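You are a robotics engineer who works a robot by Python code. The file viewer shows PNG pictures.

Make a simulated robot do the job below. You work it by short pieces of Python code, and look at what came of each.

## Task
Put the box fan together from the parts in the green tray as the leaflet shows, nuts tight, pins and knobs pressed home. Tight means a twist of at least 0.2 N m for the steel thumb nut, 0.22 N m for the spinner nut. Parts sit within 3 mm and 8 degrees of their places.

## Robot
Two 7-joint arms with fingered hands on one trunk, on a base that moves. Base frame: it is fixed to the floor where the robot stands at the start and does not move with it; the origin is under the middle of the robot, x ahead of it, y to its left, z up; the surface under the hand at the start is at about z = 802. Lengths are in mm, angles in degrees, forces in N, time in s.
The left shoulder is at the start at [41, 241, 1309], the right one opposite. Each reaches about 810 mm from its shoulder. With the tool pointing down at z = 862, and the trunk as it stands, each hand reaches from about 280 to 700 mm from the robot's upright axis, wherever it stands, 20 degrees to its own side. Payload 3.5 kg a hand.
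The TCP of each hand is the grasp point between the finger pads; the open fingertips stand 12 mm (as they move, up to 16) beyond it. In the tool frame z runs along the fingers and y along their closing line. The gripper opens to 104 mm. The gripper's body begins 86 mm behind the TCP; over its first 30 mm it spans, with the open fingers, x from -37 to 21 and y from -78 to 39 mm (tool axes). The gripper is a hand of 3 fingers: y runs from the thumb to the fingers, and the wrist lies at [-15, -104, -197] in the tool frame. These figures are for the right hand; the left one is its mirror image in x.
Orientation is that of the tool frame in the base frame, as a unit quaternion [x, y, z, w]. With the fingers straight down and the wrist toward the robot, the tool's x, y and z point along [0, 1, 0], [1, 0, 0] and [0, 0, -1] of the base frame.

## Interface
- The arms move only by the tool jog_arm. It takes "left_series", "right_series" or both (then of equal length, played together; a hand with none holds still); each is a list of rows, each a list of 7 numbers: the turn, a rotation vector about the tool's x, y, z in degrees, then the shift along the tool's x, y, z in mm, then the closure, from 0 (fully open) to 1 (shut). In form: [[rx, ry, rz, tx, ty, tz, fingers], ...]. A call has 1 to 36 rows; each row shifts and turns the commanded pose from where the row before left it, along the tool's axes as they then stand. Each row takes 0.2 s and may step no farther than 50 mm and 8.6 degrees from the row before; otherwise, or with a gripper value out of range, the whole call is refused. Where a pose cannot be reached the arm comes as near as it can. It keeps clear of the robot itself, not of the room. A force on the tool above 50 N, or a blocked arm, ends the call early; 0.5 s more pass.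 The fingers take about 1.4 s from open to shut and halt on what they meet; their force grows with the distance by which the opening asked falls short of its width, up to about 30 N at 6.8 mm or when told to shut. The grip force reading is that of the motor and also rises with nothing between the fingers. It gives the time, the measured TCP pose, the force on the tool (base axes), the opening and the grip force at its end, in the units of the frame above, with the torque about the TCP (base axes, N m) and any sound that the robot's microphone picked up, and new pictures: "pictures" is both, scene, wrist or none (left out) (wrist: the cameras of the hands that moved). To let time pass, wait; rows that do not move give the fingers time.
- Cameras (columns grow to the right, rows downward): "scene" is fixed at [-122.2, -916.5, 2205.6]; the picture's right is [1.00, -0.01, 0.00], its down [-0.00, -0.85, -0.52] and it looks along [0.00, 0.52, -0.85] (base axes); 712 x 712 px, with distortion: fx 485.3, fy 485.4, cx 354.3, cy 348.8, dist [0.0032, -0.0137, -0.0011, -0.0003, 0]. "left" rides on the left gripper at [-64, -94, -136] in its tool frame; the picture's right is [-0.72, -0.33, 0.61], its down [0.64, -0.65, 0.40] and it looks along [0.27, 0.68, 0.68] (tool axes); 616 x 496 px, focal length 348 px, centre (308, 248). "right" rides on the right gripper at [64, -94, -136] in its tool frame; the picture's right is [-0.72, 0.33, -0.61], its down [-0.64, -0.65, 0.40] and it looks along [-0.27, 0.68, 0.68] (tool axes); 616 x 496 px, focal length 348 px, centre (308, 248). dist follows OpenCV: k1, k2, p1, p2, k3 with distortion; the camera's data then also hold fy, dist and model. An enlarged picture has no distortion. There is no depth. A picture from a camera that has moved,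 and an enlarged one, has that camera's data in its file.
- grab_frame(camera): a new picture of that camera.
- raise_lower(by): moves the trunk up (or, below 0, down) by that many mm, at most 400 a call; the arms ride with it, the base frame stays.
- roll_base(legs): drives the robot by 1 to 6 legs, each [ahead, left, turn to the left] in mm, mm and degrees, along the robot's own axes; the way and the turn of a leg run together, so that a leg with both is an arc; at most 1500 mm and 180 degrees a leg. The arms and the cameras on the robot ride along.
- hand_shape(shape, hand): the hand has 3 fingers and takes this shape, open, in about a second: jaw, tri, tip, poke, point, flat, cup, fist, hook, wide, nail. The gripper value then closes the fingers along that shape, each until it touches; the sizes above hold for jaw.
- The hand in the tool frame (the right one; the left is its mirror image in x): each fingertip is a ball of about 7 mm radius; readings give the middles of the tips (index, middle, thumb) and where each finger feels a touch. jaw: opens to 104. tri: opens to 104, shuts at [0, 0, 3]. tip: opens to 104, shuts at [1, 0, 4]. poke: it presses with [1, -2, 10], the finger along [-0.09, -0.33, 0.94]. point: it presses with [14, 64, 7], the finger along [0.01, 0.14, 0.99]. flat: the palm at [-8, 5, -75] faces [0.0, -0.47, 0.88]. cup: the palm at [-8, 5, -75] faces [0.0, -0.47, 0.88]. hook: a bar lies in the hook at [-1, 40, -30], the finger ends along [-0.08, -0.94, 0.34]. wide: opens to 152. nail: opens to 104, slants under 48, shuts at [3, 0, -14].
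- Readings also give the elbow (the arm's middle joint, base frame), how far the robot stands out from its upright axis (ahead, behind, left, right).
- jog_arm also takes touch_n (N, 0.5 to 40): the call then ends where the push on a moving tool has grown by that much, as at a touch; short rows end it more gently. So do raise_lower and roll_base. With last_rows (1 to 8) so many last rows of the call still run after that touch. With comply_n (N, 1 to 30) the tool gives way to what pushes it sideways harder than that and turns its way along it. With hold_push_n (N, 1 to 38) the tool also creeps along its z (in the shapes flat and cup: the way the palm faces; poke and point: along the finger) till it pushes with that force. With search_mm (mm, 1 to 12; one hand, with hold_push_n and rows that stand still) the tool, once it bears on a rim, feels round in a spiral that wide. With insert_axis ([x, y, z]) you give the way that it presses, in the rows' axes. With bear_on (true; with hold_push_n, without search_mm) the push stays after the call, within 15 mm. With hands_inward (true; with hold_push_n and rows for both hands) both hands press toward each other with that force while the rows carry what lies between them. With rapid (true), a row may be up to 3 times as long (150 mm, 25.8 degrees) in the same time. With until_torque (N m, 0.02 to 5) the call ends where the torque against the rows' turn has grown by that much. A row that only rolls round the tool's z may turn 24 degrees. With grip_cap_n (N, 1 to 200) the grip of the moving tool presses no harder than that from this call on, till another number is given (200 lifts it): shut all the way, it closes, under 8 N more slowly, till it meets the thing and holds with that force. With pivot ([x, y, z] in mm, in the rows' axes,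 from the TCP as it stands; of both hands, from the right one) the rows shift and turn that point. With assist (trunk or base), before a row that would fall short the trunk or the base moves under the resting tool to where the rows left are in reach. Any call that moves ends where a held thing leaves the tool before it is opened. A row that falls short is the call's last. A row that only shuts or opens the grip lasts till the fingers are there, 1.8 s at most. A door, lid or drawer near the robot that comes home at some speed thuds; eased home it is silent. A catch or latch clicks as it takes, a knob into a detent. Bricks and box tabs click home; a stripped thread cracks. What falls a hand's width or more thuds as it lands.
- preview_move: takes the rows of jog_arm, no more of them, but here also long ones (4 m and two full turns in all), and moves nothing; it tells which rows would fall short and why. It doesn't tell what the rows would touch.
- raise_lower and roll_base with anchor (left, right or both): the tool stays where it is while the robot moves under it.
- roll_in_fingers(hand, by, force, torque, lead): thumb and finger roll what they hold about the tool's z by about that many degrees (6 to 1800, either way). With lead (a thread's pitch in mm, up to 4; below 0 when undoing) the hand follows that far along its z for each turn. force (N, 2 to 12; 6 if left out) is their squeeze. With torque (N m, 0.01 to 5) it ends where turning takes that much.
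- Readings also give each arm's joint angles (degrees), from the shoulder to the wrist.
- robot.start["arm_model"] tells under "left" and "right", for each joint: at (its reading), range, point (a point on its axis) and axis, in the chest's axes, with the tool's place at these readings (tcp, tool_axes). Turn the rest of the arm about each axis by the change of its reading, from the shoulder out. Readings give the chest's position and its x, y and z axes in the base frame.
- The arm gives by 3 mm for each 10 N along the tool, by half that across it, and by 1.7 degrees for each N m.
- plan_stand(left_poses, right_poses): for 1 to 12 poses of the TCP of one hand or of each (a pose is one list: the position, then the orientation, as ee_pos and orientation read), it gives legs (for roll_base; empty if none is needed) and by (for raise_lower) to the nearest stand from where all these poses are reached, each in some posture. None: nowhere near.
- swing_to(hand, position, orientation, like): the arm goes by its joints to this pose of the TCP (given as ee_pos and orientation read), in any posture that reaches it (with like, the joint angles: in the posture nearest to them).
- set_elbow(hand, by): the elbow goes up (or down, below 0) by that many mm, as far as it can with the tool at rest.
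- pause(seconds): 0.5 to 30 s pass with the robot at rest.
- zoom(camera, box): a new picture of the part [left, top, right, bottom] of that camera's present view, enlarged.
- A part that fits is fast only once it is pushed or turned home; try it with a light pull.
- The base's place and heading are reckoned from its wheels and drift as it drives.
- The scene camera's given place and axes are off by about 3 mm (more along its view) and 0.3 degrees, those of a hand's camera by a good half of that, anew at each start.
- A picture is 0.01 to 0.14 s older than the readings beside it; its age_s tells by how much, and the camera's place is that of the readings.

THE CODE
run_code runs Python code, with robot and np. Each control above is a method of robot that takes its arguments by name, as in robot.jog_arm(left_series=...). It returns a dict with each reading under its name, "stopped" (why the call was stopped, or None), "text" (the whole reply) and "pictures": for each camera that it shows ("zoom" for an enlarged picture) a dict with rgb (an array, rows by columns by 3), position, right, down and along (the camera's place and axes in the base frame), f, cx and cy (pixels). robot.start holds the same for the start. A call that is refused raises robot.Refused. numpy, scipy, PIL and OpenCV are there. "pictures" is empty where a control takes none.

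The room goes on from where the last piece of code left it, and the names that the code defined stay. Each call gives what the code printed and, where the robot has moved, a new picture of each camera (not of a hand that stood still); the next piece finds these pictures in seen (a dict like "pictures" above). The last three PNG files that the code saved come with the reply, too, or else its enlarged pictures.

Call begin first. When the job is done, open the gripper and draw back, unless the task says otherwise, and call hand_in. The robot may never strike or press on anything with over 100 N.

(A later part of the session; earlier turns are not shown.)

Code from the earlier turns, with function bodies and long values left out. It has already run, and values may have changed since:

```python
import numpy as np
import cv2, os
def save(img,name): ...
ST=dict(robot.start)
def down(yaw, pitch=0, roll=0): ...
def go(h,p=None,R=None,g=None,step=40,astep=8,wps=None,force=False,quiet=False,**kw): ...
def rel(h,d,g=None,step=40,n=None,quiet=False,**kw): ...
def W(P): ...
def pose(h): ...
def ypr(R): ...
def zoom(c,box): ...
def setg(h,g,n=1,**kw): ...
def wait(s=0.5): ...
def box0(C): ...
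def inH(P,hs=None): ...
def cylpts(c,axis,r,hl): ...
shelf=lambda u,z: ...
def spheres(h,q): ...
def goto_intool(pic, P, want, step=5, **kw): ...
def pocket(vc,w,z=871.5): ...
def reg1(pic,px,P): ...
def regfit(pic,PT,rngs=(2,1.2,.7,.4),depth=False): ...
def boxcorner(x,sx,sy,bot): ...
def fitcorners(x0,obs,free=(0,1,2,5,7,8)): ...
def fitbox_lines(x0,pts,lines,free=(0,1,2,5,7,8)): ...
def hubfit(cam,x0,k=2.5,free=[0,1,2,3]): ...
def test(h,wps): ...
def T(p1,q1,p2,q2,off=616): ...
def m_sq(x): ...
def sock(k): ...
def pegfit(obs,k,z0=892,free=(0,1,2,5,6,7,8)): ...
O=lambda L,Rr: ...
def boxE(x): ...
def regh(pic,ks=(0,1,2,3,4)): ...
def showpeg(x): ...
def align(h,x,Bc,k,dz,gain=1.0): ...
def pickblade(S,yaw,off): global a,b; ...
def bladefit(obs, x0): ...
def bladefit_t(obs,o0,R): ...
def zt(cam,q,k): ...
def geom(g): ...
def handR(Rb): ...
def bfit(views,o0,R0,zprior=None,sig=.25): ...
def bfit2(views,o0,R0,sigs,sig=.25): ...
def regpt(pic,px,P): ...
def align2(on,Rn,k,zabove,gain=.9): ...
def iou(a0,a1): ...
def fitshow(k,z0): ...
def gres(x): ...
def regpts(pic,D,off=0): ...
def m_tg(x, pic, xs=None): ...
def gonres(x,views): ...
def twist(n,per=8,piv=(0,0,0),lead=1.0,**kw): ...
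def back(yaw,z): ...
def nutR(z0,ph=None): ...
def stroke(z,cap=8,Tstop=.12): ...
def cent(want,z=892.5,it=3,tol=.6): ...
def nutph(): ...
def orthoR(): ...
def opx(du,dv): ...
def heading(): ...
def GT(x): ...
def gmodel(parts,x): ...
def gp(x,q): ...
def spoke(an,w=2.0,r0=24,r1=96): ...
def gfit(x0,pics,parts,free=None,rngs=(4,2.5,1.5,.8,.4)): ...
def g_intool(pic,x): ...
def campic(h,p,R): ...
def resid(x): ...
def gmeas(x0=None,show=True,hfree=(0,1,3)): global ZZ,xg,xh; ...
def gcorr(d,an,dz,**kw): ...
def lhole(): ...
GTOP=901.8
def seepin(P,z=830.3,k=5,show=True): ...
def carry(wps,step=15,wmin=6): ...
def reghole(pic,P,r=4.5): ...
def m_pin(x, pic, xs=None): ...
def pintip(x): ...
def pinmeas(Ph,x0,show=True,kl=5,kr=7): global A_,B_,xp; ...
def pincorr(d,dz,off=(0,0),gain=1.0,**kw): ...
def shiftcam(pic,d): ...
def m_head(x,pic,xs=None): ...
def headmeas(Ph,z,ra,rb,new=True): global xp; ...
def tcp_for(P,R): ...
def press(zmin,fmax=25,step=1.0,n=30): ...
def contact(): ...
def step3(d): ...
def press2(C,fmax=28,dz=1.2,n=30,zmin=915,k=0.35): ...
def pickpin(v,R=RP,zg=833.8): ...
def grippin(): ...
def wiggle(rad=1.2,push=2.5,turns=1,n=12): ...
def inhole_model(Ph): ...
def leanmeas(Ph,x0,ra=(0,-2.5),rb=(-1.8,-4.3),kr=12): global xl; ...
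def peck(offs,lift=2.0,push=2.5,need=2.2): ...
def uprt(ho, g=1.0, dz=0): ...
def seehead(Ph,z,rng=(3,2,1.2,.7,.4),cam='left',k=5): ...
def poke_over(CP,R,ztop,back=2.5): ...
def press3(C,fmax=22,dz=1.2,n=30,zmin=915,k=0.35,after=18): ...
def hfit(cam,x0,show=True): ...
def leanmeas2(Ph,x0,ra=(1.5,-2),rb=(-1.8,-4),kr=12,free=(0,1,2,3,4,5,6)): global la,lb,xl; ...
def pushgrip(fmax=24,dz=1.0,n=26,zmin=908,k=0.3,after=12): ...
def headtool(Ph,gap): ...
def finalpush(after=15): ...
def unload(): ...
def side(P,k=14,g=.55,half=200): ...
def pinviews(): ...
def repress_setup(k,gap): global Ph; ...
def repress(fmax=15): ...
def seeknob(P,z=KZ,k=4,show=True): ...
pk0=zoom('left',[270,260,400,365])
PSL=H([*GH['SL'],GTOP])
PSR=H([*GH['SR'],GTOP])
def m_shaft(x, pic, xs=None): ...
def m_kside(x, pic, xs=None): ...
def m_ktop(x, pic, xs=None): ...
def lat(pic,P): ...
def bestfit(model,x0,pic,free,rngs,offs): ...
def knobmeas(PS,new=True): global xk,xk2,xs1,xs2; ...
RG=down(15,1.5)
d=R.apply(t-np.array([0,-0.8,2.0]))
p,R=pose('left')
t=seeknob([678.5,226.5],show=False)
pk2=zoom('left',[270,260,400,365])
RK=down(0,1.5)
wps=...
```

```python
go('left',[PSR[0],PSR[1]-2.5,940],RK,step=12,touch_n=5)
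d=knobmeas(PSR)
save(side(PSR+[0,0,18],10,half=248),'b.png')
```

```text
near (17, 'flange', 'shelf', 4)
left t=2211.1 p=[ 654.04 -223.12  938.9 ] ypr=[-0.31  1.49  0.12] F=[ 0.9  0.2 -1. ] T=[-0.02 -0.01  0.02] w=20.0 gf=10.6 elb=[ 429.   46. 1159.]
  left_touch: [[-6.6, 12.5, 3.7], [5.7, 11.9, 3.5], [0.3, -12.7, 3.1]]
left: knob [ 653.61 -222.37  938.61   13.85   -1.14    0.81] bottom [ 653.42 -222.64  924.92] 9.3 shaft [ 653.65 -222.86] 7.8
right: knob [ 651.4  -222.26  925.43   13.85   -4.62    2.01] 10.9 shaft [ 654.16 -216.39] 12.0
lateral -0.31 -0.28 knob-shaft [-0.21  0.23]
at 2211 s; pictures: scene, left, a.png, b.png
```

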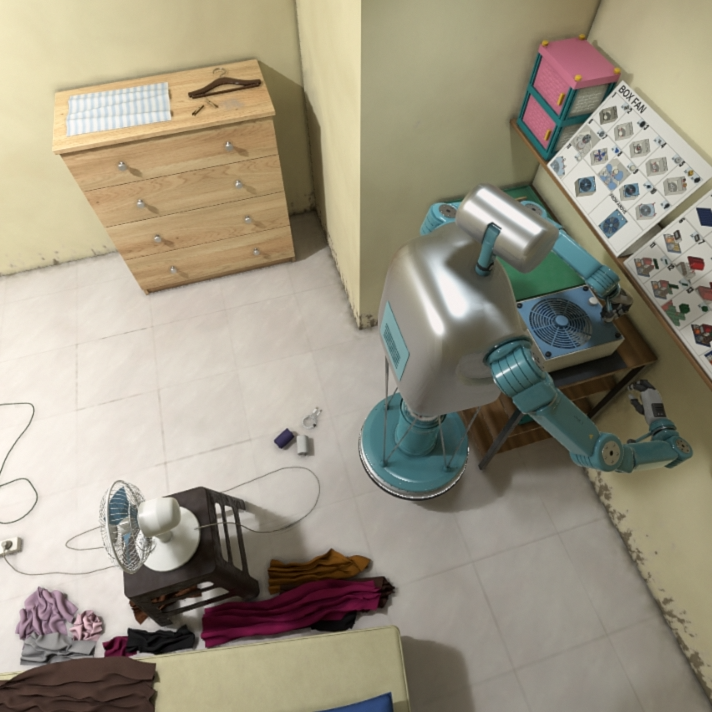

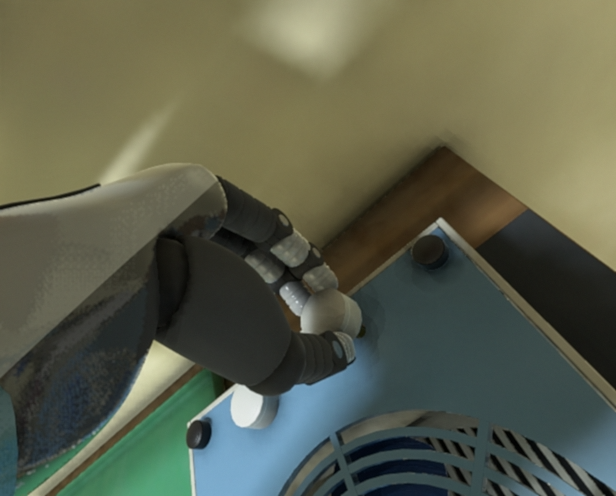

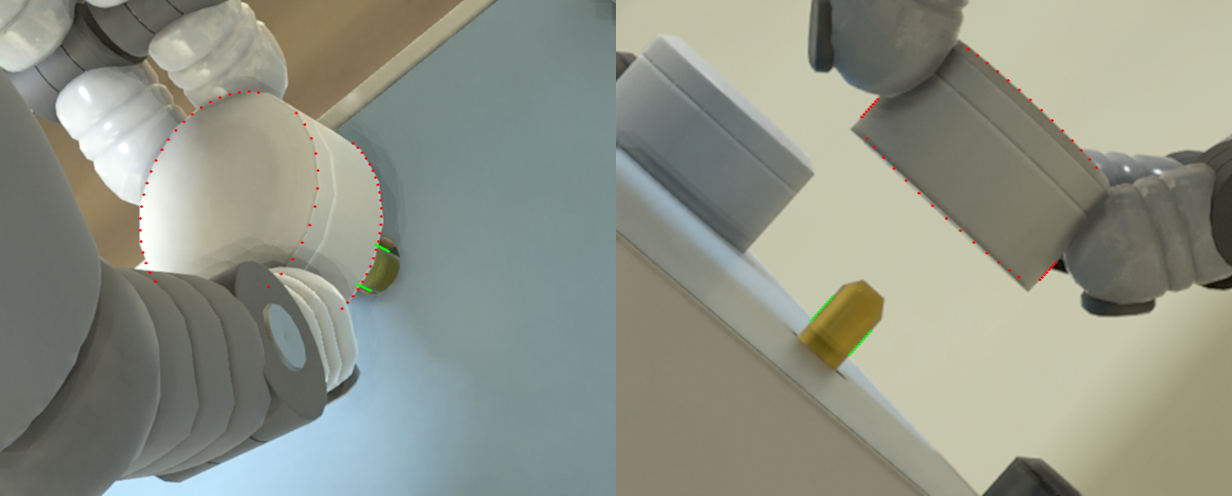

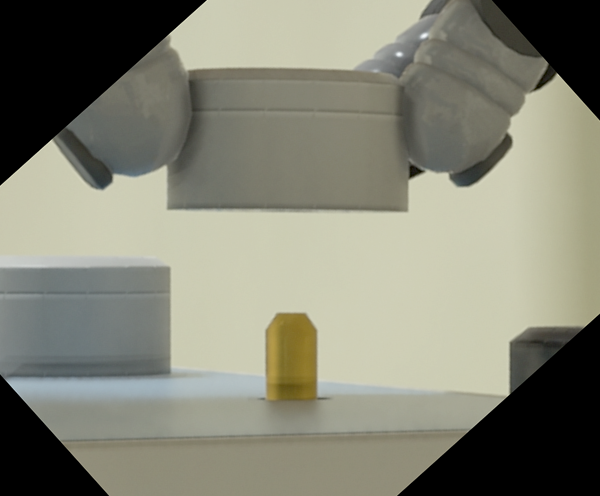

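```python
rel('left',[0.3,-0.2,-9.5],step=2,touch_n=3)
save(side(PSR+[0,0,12],12,half=248),'a.png')
```

```text
left t=2212.4 p=[ 653.44 -224.82  930.  ] ypr=[-0.31  1.72  0.01] F=[0.5 0.5 0.3] T=[ 0.04 -0.    0.  ] w=20.8 gf=11.7 elb=[ 428.   48. 1151.]
  left_touch: [[-5.6, 12.8, 3.2], [6.3, 11.6, 3.3], [-0.1, -14.2, 3.2]]
at 2212 s; pictures: scene, left, a.png
```

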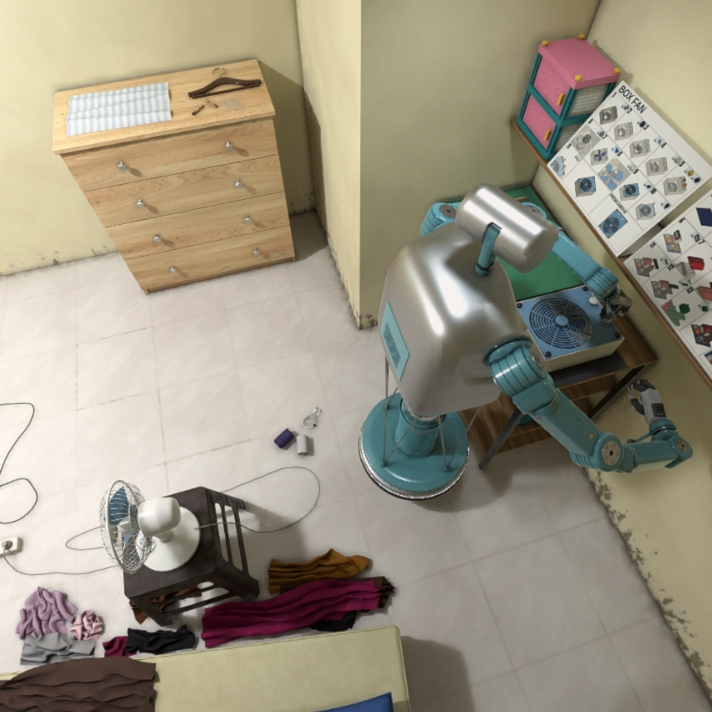

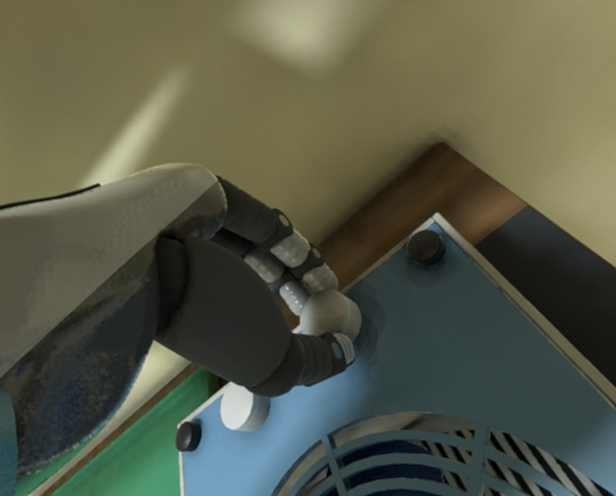

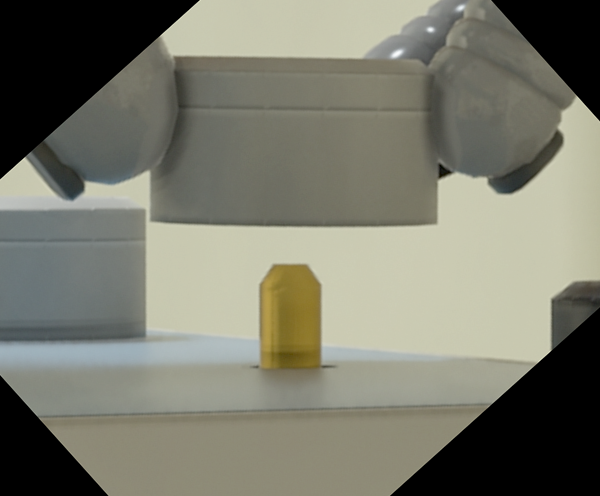

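```python
step3([-0.1,0.3,-2.0])
sn=pushgrip(fmax=5,dz=1.0,n=10,zmin=914,after=5)
save(side(PSR+[0,0,12],12,half=248),'a.png')
```

```text
p [ 653.  -223.5  926.8] F [-0.2  0.4 -0.3] w 21.2 gf 10.7 tz [3.7, 3.2, 2.8] 
p [ 652.5 -223.2  925.9] F [-0.1 -0.2 -0.1] w 21.2 gf 11.0 tz [3.5, 3.1, 3.0] 
p [ 652.4 -223.4  926. ] F [-0.5 -0.1 -0.1] w 21.2 gf 11.0 tz [3.3, 2.4, 3.9] 
p [ 653.3 -221.9  924.2] F [ 0.1 -0.2  0.4] w 21.2 gf 11.4 tz [3.9, 3.1, 2.5] 
p [ 653.4 -223.5  922.9] F [ 0.4 -0.4 -0.2] w 21.2 gf 10.8 tz [4.3, 3.4, 2.7] 
p [ 653.5 -223.6  921.5] F [-0.1 -0.4  0.2] w 21.2 gf 10.9 tz [3.1, 3.1, 3.3] 
p [ 652.6 -224.7  921.2] F [-0.1 -0.5  0.1] w 21.2 gf 10.7 tz [4.1, 2.8, 3.2] 
p [ 652.4 -222.2  919.6] F [-0.5  0.1 -0.2] w 21.2 gf 10.7 tz [4.5, 3.5, 3.1] 
p [ 651.9 -224.   918.4] F [-0.  -0.3  0.5] w 20.1 gf 11.1 tz [4.0, 4.3, 3.0] 
p [ 651.9 -224.   918.4] F [-0.   0.1  0.5] w 19.9 gf 11.1 tz [3.8, 4.5, 3.0]
at 2220 s; pictures: scene, left, a.png
```

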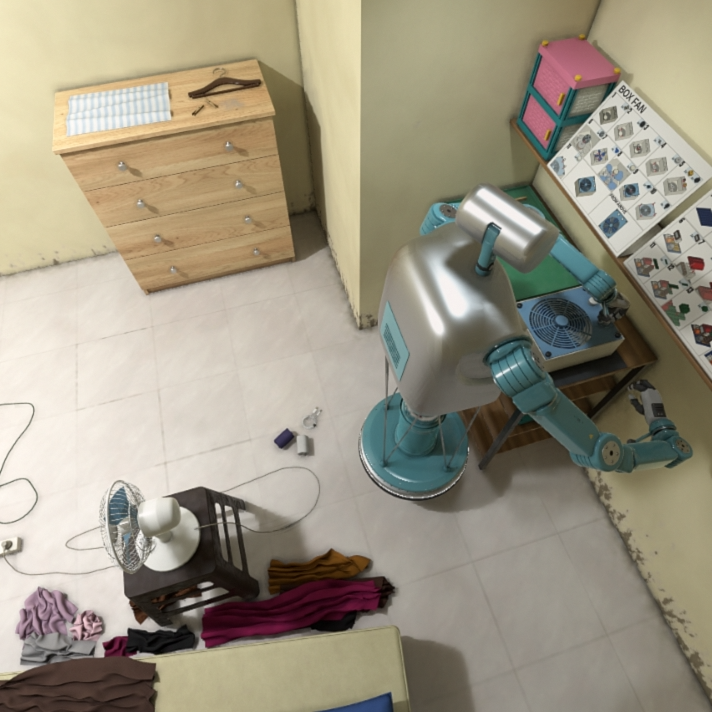

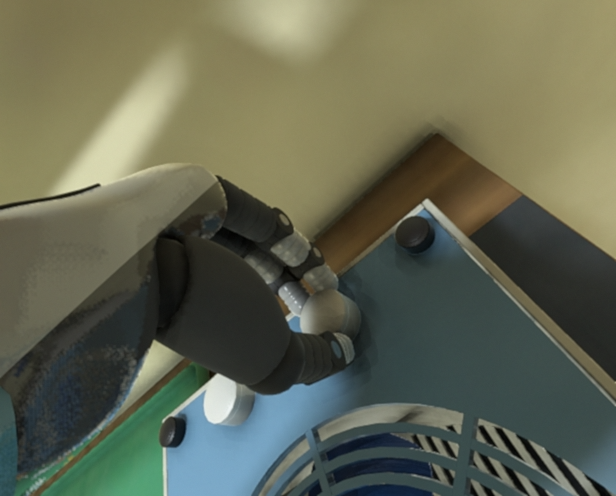

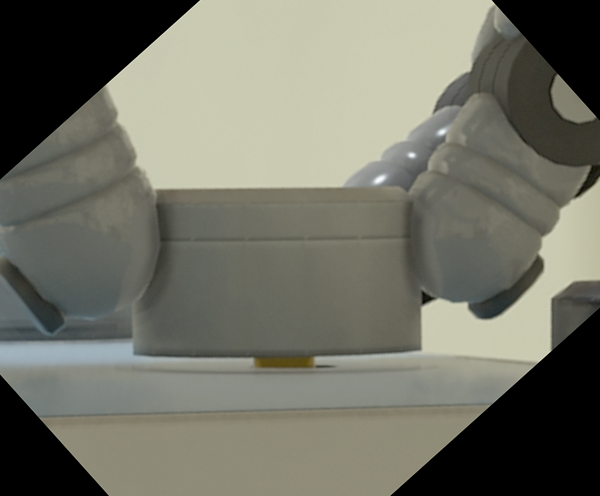

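```python
s0=side(PSR+[0,0,12],12,half=248)
step3([1.0,-0.2,0]); print(pose('left')[0],W(ST['left_mean force']))
s1=side(PSR+[0,0,12],12,half=248)
save(np.hstack([s0,s1]),'a.png')
```

```text
[ 653.12 -223.06  916.8 ] [-0.   -0.15 -0.26]
at 2221 s; pictures: scene, a.png
```

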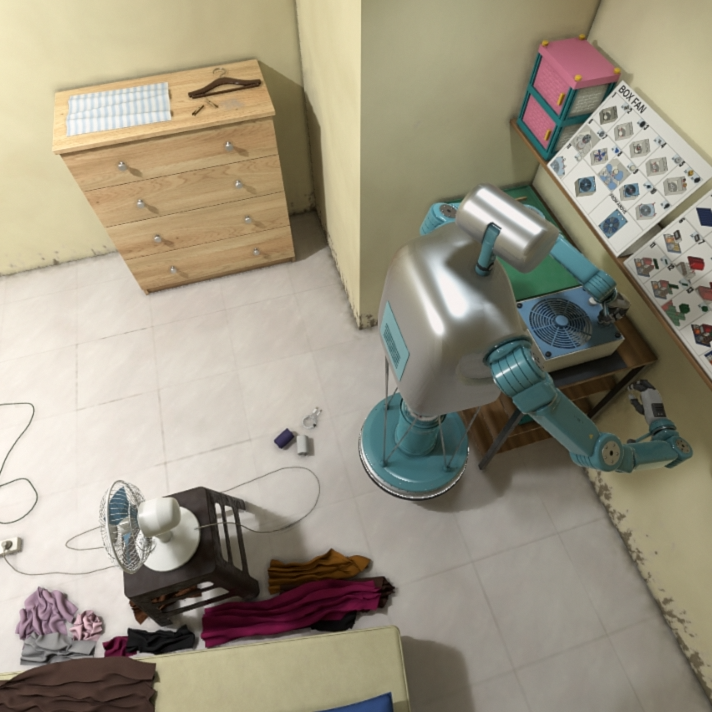

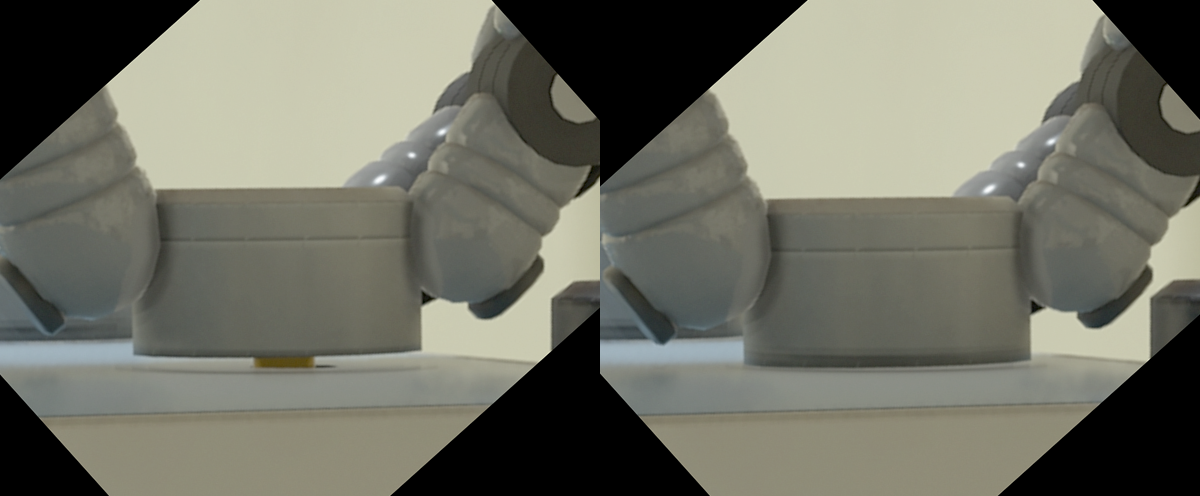

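```python
setg('left',1.0,n=2,grip_cap_n=15)
sn=pushgrip(fmax=13,dz=1.0,n=11,zmin=909,after=11)
print(sn)
save(side(PSR+[0,0,8],14,half=248),'a.png')
```

```text
w 19.4 gf 15.2 tips [[-8.1, 17.0, 4.1], [9.4, 16.8, 4.1], [0.8, -18.0, 3.2]] {'left_mean force': [0.27, -0.01, -0.3], 'left_touch': [[-6.9, 12.4, 4.2], [6.9, 12.9, 3.7], [-0.4, -13.2, 3.0]], 'right_mean force': [-0.3, 0.14, -0.1]}
p [ 653.1 -223.1  916.8] F [ 0.  -0.2  0. ] w 19.9 gf 14.7 tz [3.8, 4.6, 2.9] 
p [ 652.3 -221.8  916.8] F [ 0.2 -0.1  1.2] w 19.9 gf 15.0 tz [4.2, 4.1, 3.2] 
p [ 653.5 -224.2  915.6] F [1.  0.6 2.9] w 20.2 gf 15.3 tz [2.9, 3.1, 1.6] snap
p [ 653.7 -224.3  915.2] F [0.  0.9 3.3] w 20.0 gf 15.2 tz [3.4, 4.0, 2.0] 
p [ 653.7 -224.4  915.3] F [-0.3  0.6  3.5] w 20.3 gf 14.8 tz [3.6, 1.9, 1.1] 
p [ 653.7 -224.4  915.2] F [-0.7  0.6  3.8] w 19.5 gf 14.9 tz [2.5, 2.5, 2.2] 
p [ 653.7 -224.5  915. ] F [-1.5  0.8  7.2] w 19.5 gf 15.4 tz [3.2, 1.8, 3.7] 
p [ 653.4 -224.3  915. ] F [ 0.1 -0.4  7.1] w 19.5 gf 14.6 tz [3.9, 2.0, 2.9] 
p [ 653.4 -224.3  914.9] F [-0.5 -0.1  9.8] w 19.6 gf 14.9 tz [2.9, 1.5, 4.7] 
p [ 653.4 -224.3  914.9] F [-1.2  0.5 10.7] w 19.6 gf 15.1 tz [2.4, 2.0, 5.0] 
p [ 653.3 -224.4  914.8] F [-0.   1.3 12.4] w 19.3 gf 14.3 tz [2.9, 2.6, 6.3] 
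True
at 2229 s; pictures: scene, a.png
```

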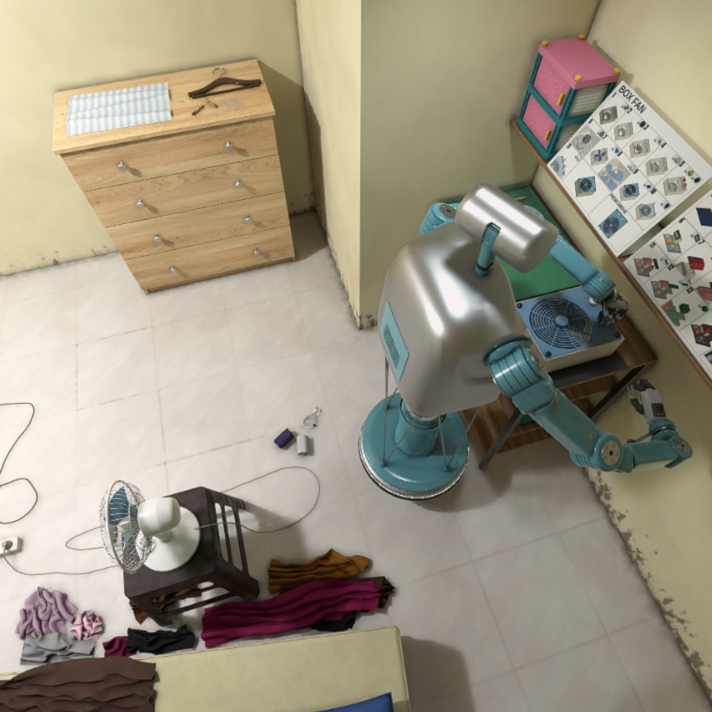

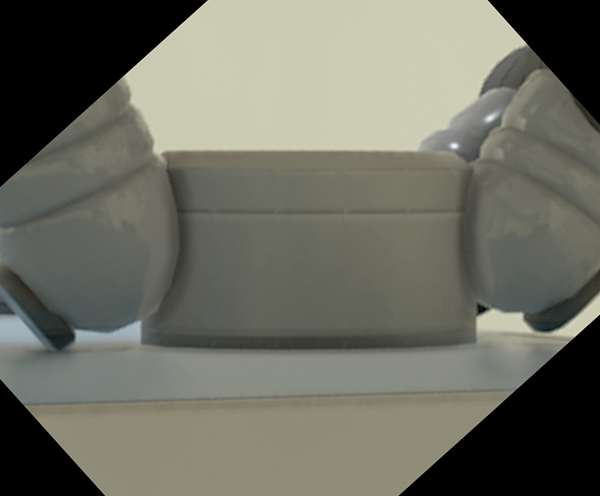

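```python
unload()
for i in range(7):
    F=W(ST['left_mean force'])
    r=step3([*np.clip(0.3*F[:2],-.6,.6),0.7]); F=W(ST['left_mean force'])
    print(pose('left')[0].round(1),F.round(1),r.get('heard',''))
    if F[2]<-1.8 or 'heard' in r: break
save(side(PSR+[0,0,8],14,half=248),'a.png')
```

```text
unloaded [ 0.2 -1.3  2. ] [ 652.26 -223.13  914.9 ]
[ 652.2 -222.9  915. ] [ 0.3 -0.8  1. ] 
[ 652.2 -223.   915. ] [-0.1 -0.4  0.1] 
[ 652.2 -223.   915.1] [ 0.2 -0.9 -2.4]
at 2234 s; pictures: scene, a.png
```

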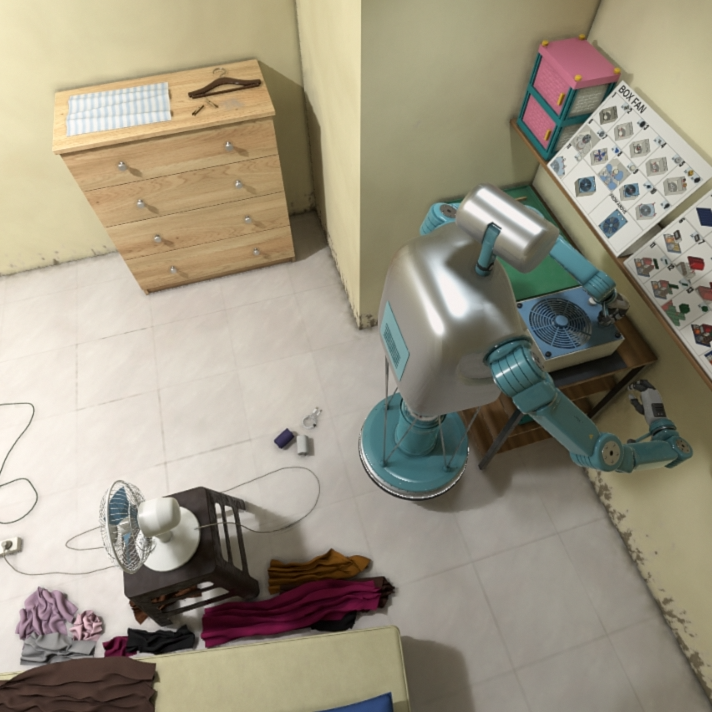

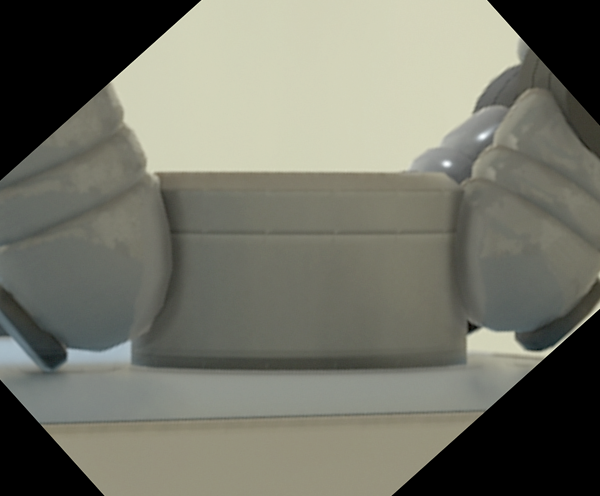

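```python
step3([0,0,-0.4])
setg('left',0.66,n=1)
rel('left',[0,0,24],step=6,touch_n=4)
setg('left',0.55,n=1)
save(np.hstack([side(PSL+[0,0,8],14,half=200),side(PSR+[0,0,8],14,half=200)]),'a.png')
```

```text
w 35.0 gf 0.0 tips [[-9.0, 25.2, 3.9], [8.9, 24.8, 3.6], [0.8, -25.6, 3.0]] {'left_mean force': [-0.88, -0.19, -1.06], 'right_mean force': [-0.07, 0.07, 0.02]}
left t=2236.9 p=[ 653.81 -224.62  939.6 ] ypr=[-0.31  1.63 -0.06] F=[ 0.2  0.9 -0.1] T=[-0.02 -0.01 -0.03] w=34.8 gf=0.1 elb=[ 428.   43. 1157.]
w 46.3 gf 0.0 tips [[-8.9, 30.1, 3.7], [8.8, 30.1, 3.5], [-0.3, -31.5, 3.5]] {'left_mean force': [0.11, 0.0, -0.03], 'right_mean force': [0.26, 0.37, -0.08]}
at 2238 s; pictures: scene, left, a.png
```

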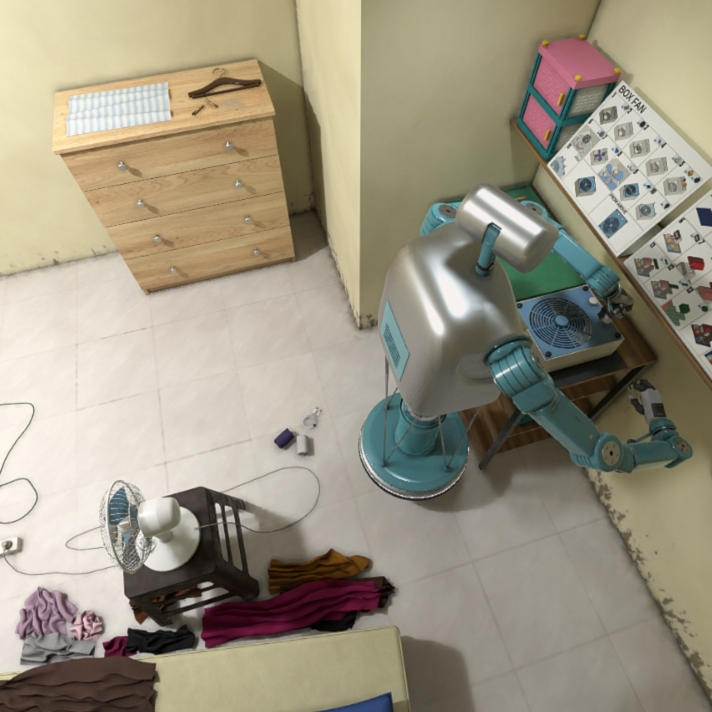

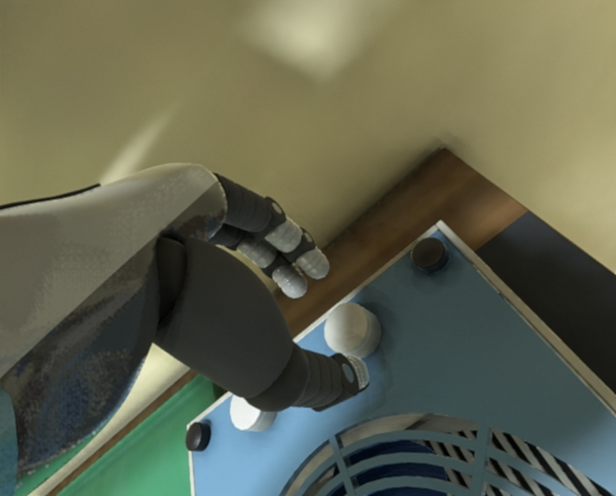

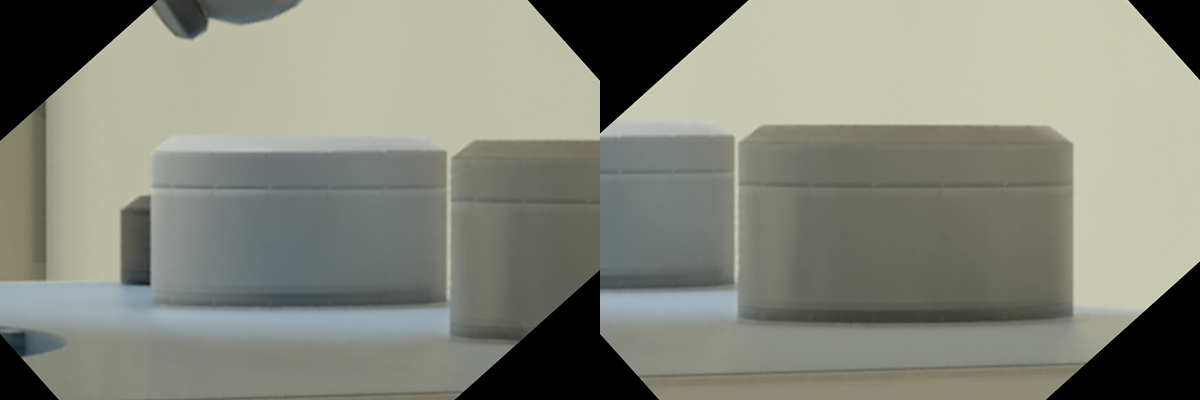

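```python
go('left',[652.8,-143.6,937],RK,step=20,touch_n=5)
t=seeknob([653.5,-143.5],z=GTOP+13.9,show=False)
p,R=pose('left'); d=R.apply(t-np.array([0,-0.3,2.5])); print(d)
assert np.hypot(*d[:2])<4
rel('left',d,step=4,touch_n=3)
t=seeknob([653.5,-143.5],z=GTOP+13.9)
```

```text
near (17, 'flange', 'shelf', 0)
left t=2241.4 p=[ 652.81 -141.42  938.  ] ypr=[-0.06  1.4   0.05] F=[0.4 0.1 0.5] T=[-0.03  0.02  0.  ] w=46.5 gf=0.0 elb=[ 412.  120. 1159.]
knob [ 654.11 -142.46  915.7 ] 0.16 in tool [ 0.26  1.45 22.02]
[  2.23   0.28 -19.48]
left t=2242.8 p=[ 654.39 -142.08  917.2 ] ypr=[-0.06  1.4   0.05] F=[ 0.4  1.  -0.6] T=[0.02 0.   0.01] w=46.5 gf=0.1 elb=[ 412.  118. 1149.]
knob [ 654.05 -143.96  915.7 ] 0.14 in tool [-0.65  1.05  2.45]
at 2243 s; pictures: scene, left, a.png
```

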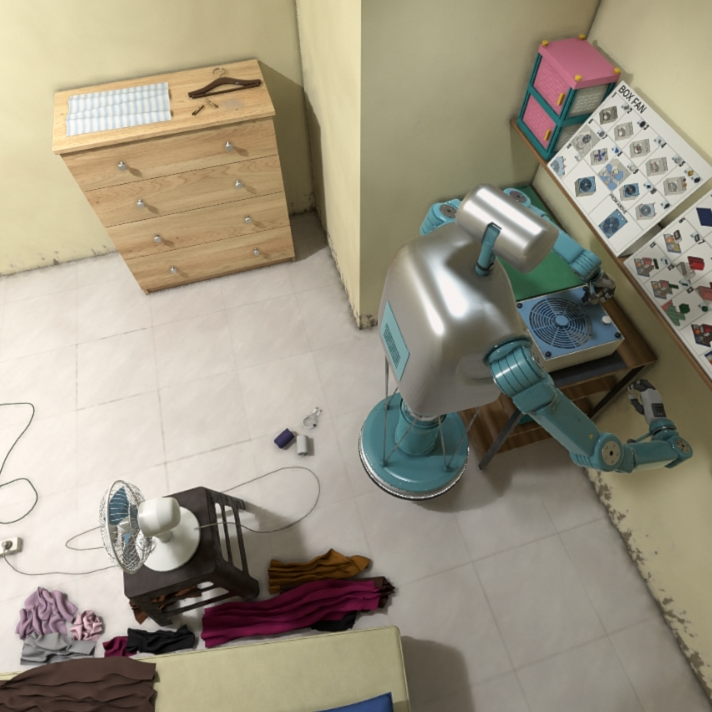

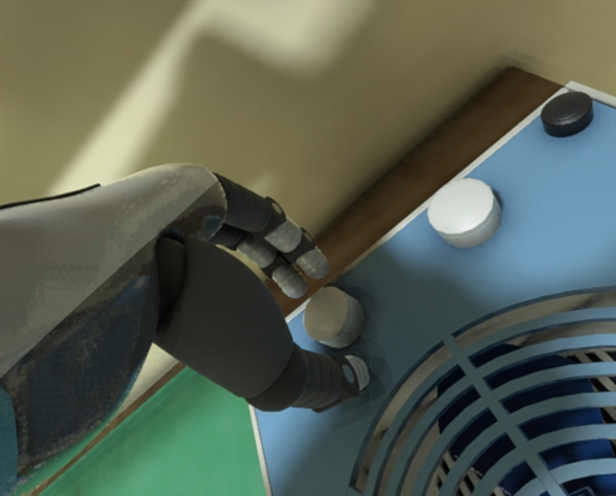

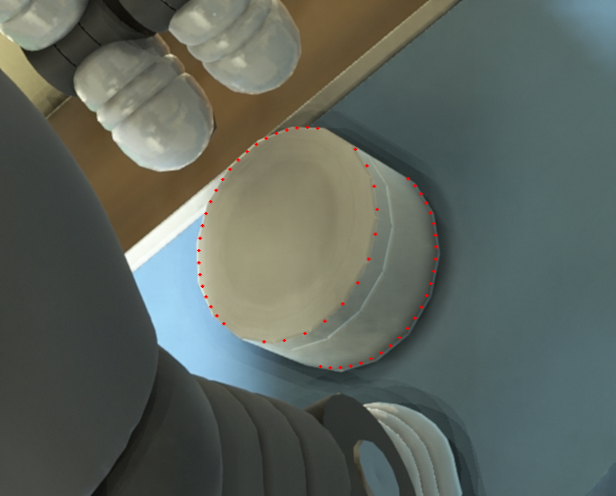

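```python
step3([0.3,-1.1,-0.5])
setg('left',0.70,grip_cap_n=5)
setg('left',1.0,grip_cap_n=5); wait(.5); print(W(ST['left_mean force']),ST['left_touch'])
setg('left',1.0,n=2,grip_cap_n=11); wait(.5); print(W(ST['left_mean force']),ST['left_touch'])
for i in range(7):
    F=W(ST['left_mean force'])
    r=step3([*np.clip(0.3*F[:2],-.6,.6),0.6]); F=W(ST['left_mean force'])
    print(pose('left')[0].round(1),F.round(1),r.get('heard',''))
    if F[2]<-1.8 or 'heard' in r: break
save(side(PSL+[0,0,8],14,half=248),'a.png')
```

```text
w 28.9 gf 0.1 tips [[-9.4, 23.3, 3.7], [8.5, 22.8, 4.4], [-0.1, -23.2, 2.8]] {'left_mean force': [-0.03, -0.18, -0.17], 'right_mean force': [-0.24, 0.01, -0.08]}
w 22.4 gf 4.9 tips [[-9.1, 17.9, 4.2], [7.9, 17.4, 4.5], [-0.2, -19.0, 3.3]] {'left_mean force': [-0.14, -0.01, 0.14], 'left_touch': [[-7.1, 13.1, 3.9], [6.0, 13.0, 3.0], [0.3, -12.7, 2.6]], 'right_mean force': [-0.23, -0.27, 0.07]}
[-0.79  0.55 -0.18] [[-6.4, 12.6, 4.1], [6.1, 12.9, 4.0], [-0.4, -12.9, 3.3]]
w 21.5 gf 10.7 tips [[-9.2, 18.0, 4.0], [9.7, 17.2, 3.9], [0.9, -18.0, 3.4]] {'left_mean force': [-0.87, -0.34, 0.03], 'left_touch': [[-6.8, 13.2, 4.5], [7.0, 11.7, 3.5], [-0.5, -12.7, 2.4]], 'right_mean force': [-0.38, 0.39, -0.12]}
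[-1.2  -0.03  0.32] [[-7.1, 12.8, 4.5], [7.5, 12.1, 4.1], [-0.9, -12.5, 3.3]]
[ 654.5 -142.6  917.7] [-1.   0.4 -0.2] 
[ 654.5 -142.6  917.7] [-0.6 -0.2  0. ] 
[ 653.4 -144.   918.1] [-0.4  0.1 -0.9] 
[ 653.4 -144.   918.3] [-0.4 -0.2 -3.3]
at 2251 s; pictures: scene, left, a.png
```

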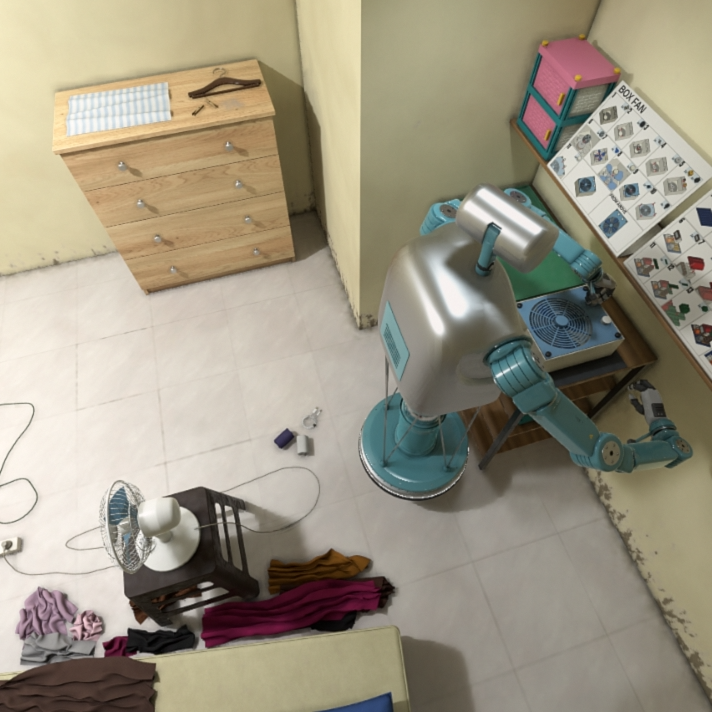

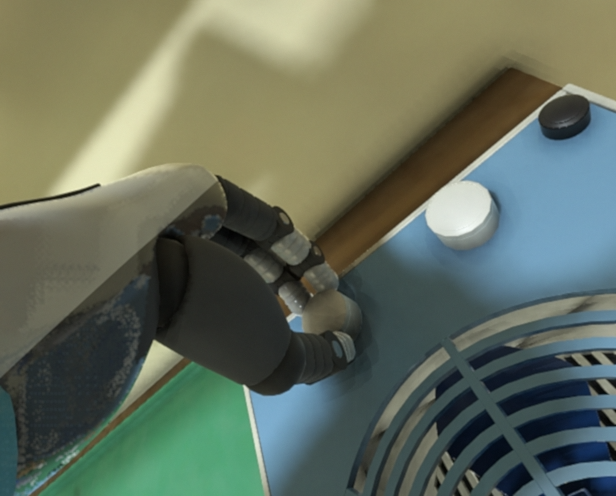

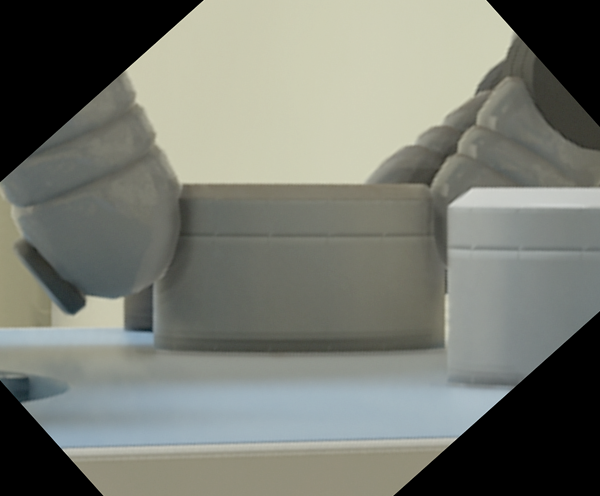

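```python
pushgrip(fmax=5,dz=0.9,n=7,zmin=913,after=5)
unload()
setg('left',0.62,n=1)
rel('left',[0,0,23],step=6,touch_n=4)
go('left',wps=[([590,-130,950],down(0,3)),([540,-80,1010],down(0,3))],step=30)
setg('left',0.0,n=1,grip_cap_n=200)
pinviews()
```

```text
p [ 653.5 -144.   918.3] F [-0.9 -0.5 -3.5] w 20.9 gf 11.0 tz [4.0, 4.0, 4.4] 
p [ 653.7 -144.1  918.1] F [-0.8 -0.4 -1.6] w 20.7 gf 10.6 tz [3.7, 3.8, 3.8] 
p [ 653.1 -143.9  917.7] F [ 1.3 -0.8 -0.2] w 20.7 gf 10.9 tz [4.6, 3.3, 4.0] 
p [ 652.9 -143.8  917.6] F [-0.3 -0.8  0.3] w 20.8 gf 11.1 tz [3.7, 3.0, 2.6] 
p [ 653.  -144.4  917.5] F [-0.6  0.   1.4] w 20.8 gf 11.4 tz [4.1, 2.9, 2.9] 
p [ 653.1 -144.5  917.1] F [-0.3  0.7  3.1] w 20.8 gf 11.4 tz [4.0, 2.9, 4.0] 
p [ 653.1 -144.5  917.1] F [-0.5  0.3  3.7] w 20.8 gf 10.9 tz [4.5, 3.2, 2.4] 
unloaded [0.3 0.  1.9] [ 653.16 -144.54  917.2 ]
w 37.5 gf 0.0 tips [[-8.0, 25.6, 3.3], [8.9, 26.4, 4.0], [-0.3, -28.0, 3.4]] {'left_mean force': [0.11, 0.01, 1.53], 'right_mean force': [0.07, -0.03, -0.04]}
left t=2261.4 p=[ 653.52 -142.56  939.2 ] ypr=[0.01 1.33 0.14] F=[-0.8  0.8  0.6] T=[-0.   -0.01  0.01] w=37.5 gf=0.1 elb=[ 416.  122. 1158.]
near (28, 'body', 'shelf', 0)
left t=2263.2 p=[ 538.8   -81.16 1009.4 ] ypr=[-0.06  3.21  0.12] F=[-0.4  0.7  0.5] T=[-0.   -0.01 -0.02] w=37.6 gf=0.1 elb=[ 377.  209. 1185.]
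w 95.8 gf 0.0 tips [[-9.0, 58.0, 3.1], [7.6, 58.7, 4.8], [0.1, -58.9, 0.9]] {'left_mean force': [0.05, -0.04, 0.01], 'right_mean force': [-0.05, -0.07, -0.03]}
at 2269 s; pictures: scene, left, a.png
```

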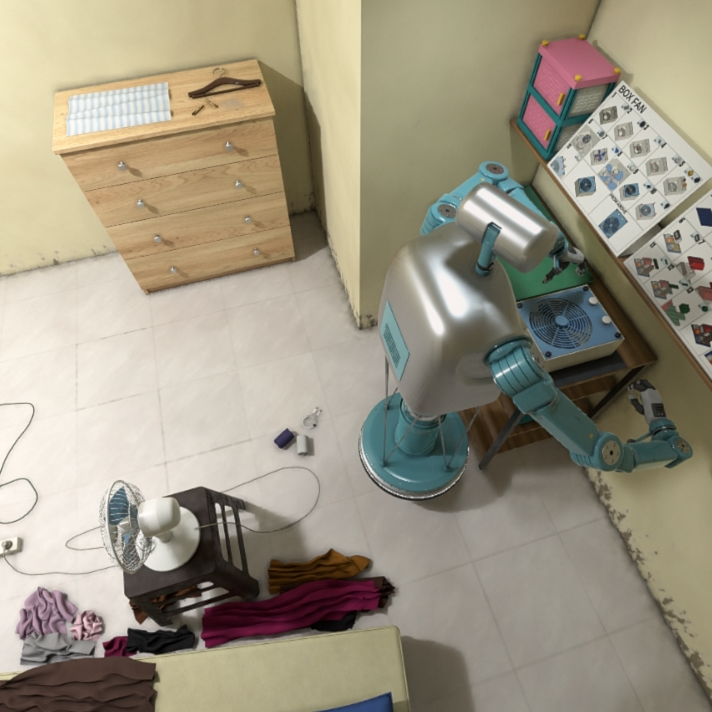

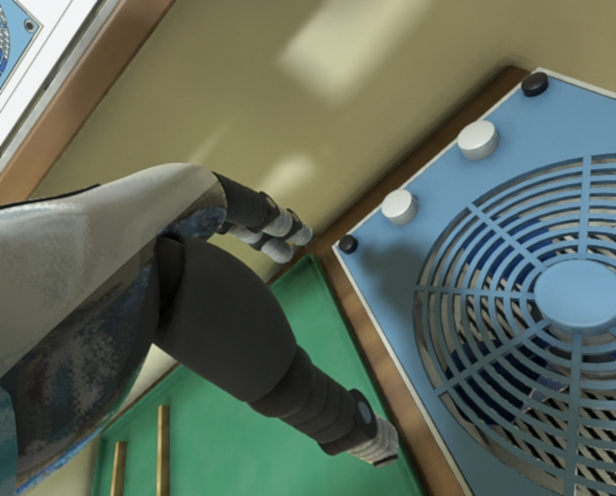

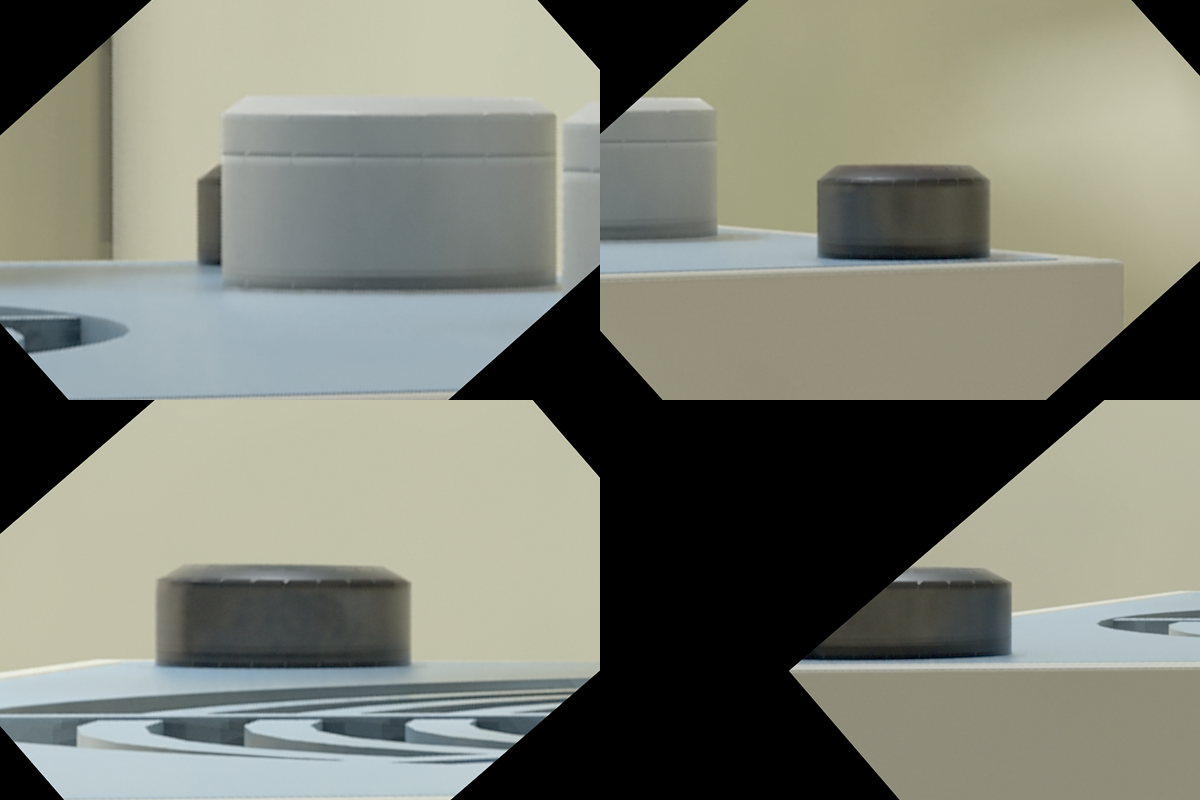

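```python
z1=zoom('scene',[540,75,712,260])
save(cv2.resize(z1['rgb'],None,fx=1.4,fy=1.4,interpolation=cv2.INTER_CUBIC),'a.png')
wps=[([480,120,1030],down(0,3))]
test('left',wps)
go('left',wps=wps,step=30)
```

```text
[ 480  120 1030] [0. 3. 0.] (61, 'knuck', 'shelf', 0) 0.0 [ 83.  89. -81. 140.  53. -64.  60.] every row is in reach
left fingertips at the last pose, as now bent (base frame): [[486.0, 255.0, 1029.0], [483.0, 272.0, 1028.0], [372.0, 231.0, 1026
left t=2273.5 p=[ 479.1   119.16 1028.2 ] ypr=[ 0.11  2.91 -0.25] F=[-0.5 -0.5  1.3] T=[0.01 0.03 0.01] w=95.8 gf=0.1 elb=[ 169.  332. 1235.]
at 2274 s; pictures: scene, left, a.png
```

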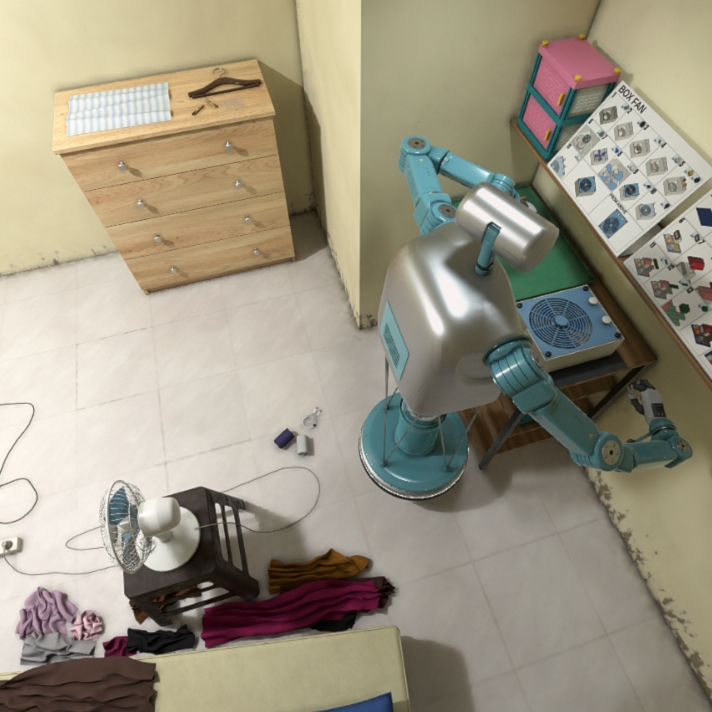

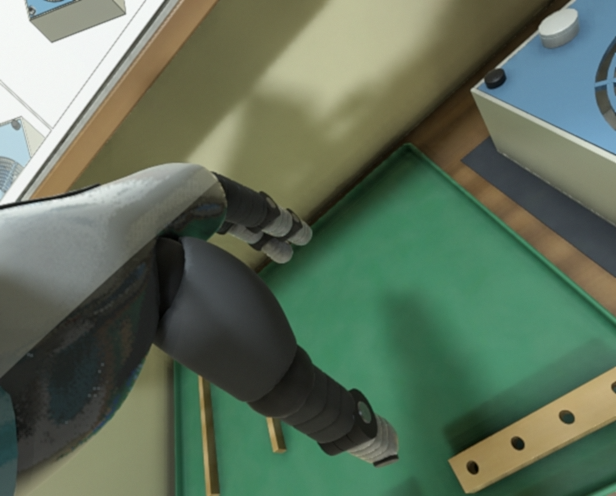

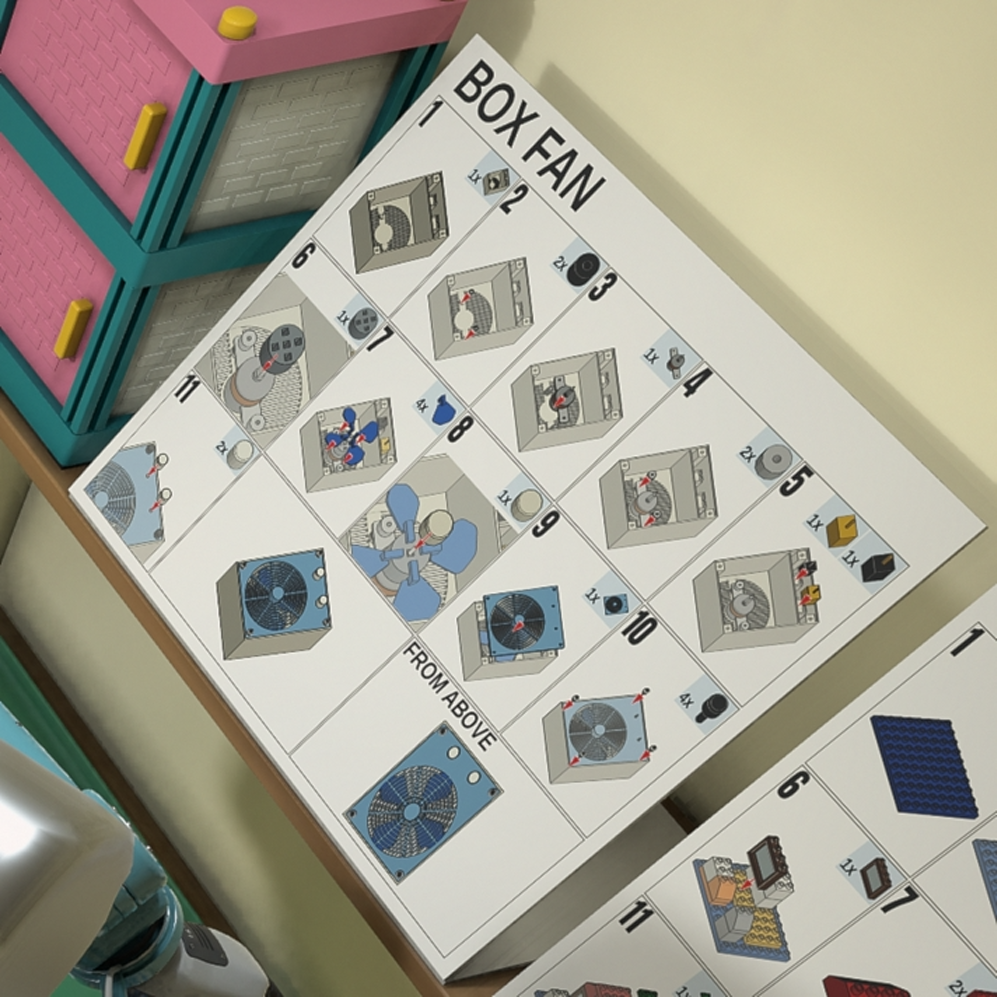

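```python
wps=[([480,260,1010],down(25,3))]
test('left',wps)
print(pose('right')[0], ypr(pose('right')[1]))
pr,Rr=pose('right')
test('right',[(pr+[-40,-20,40],Rr)])
```

```text
[ 480  260 1010] [25.  3.  0.] (104, 'knuck', 'shelf', 0) 0.0 [ 78. 100. -82. 128.  50. -61.  67.] every row is in reach
left fingertips at the last pose, as now bent (base frame): [[440.0, 414.0, 1011.0], [430.0, 428.0, 1010.0], [346.0, 344.0, 1007
[ 604.48 -468.15  885.5 ] [72.21 43.18 -0.16]
[ 564. -488.  926.] [72. 43. -0.] (114, 'body', 'shelf', 1) 0.2 [  38.   53.  -41.   67.  147.  -68. -102.] every row is in reach
right fingertips at the last pose, as now bent (base frame): [[672.0, -301.0, 932.0], [689.0, -301.0, 933.0], [677.0, -321.0, 91
at 2276 s; pictures: scene
```

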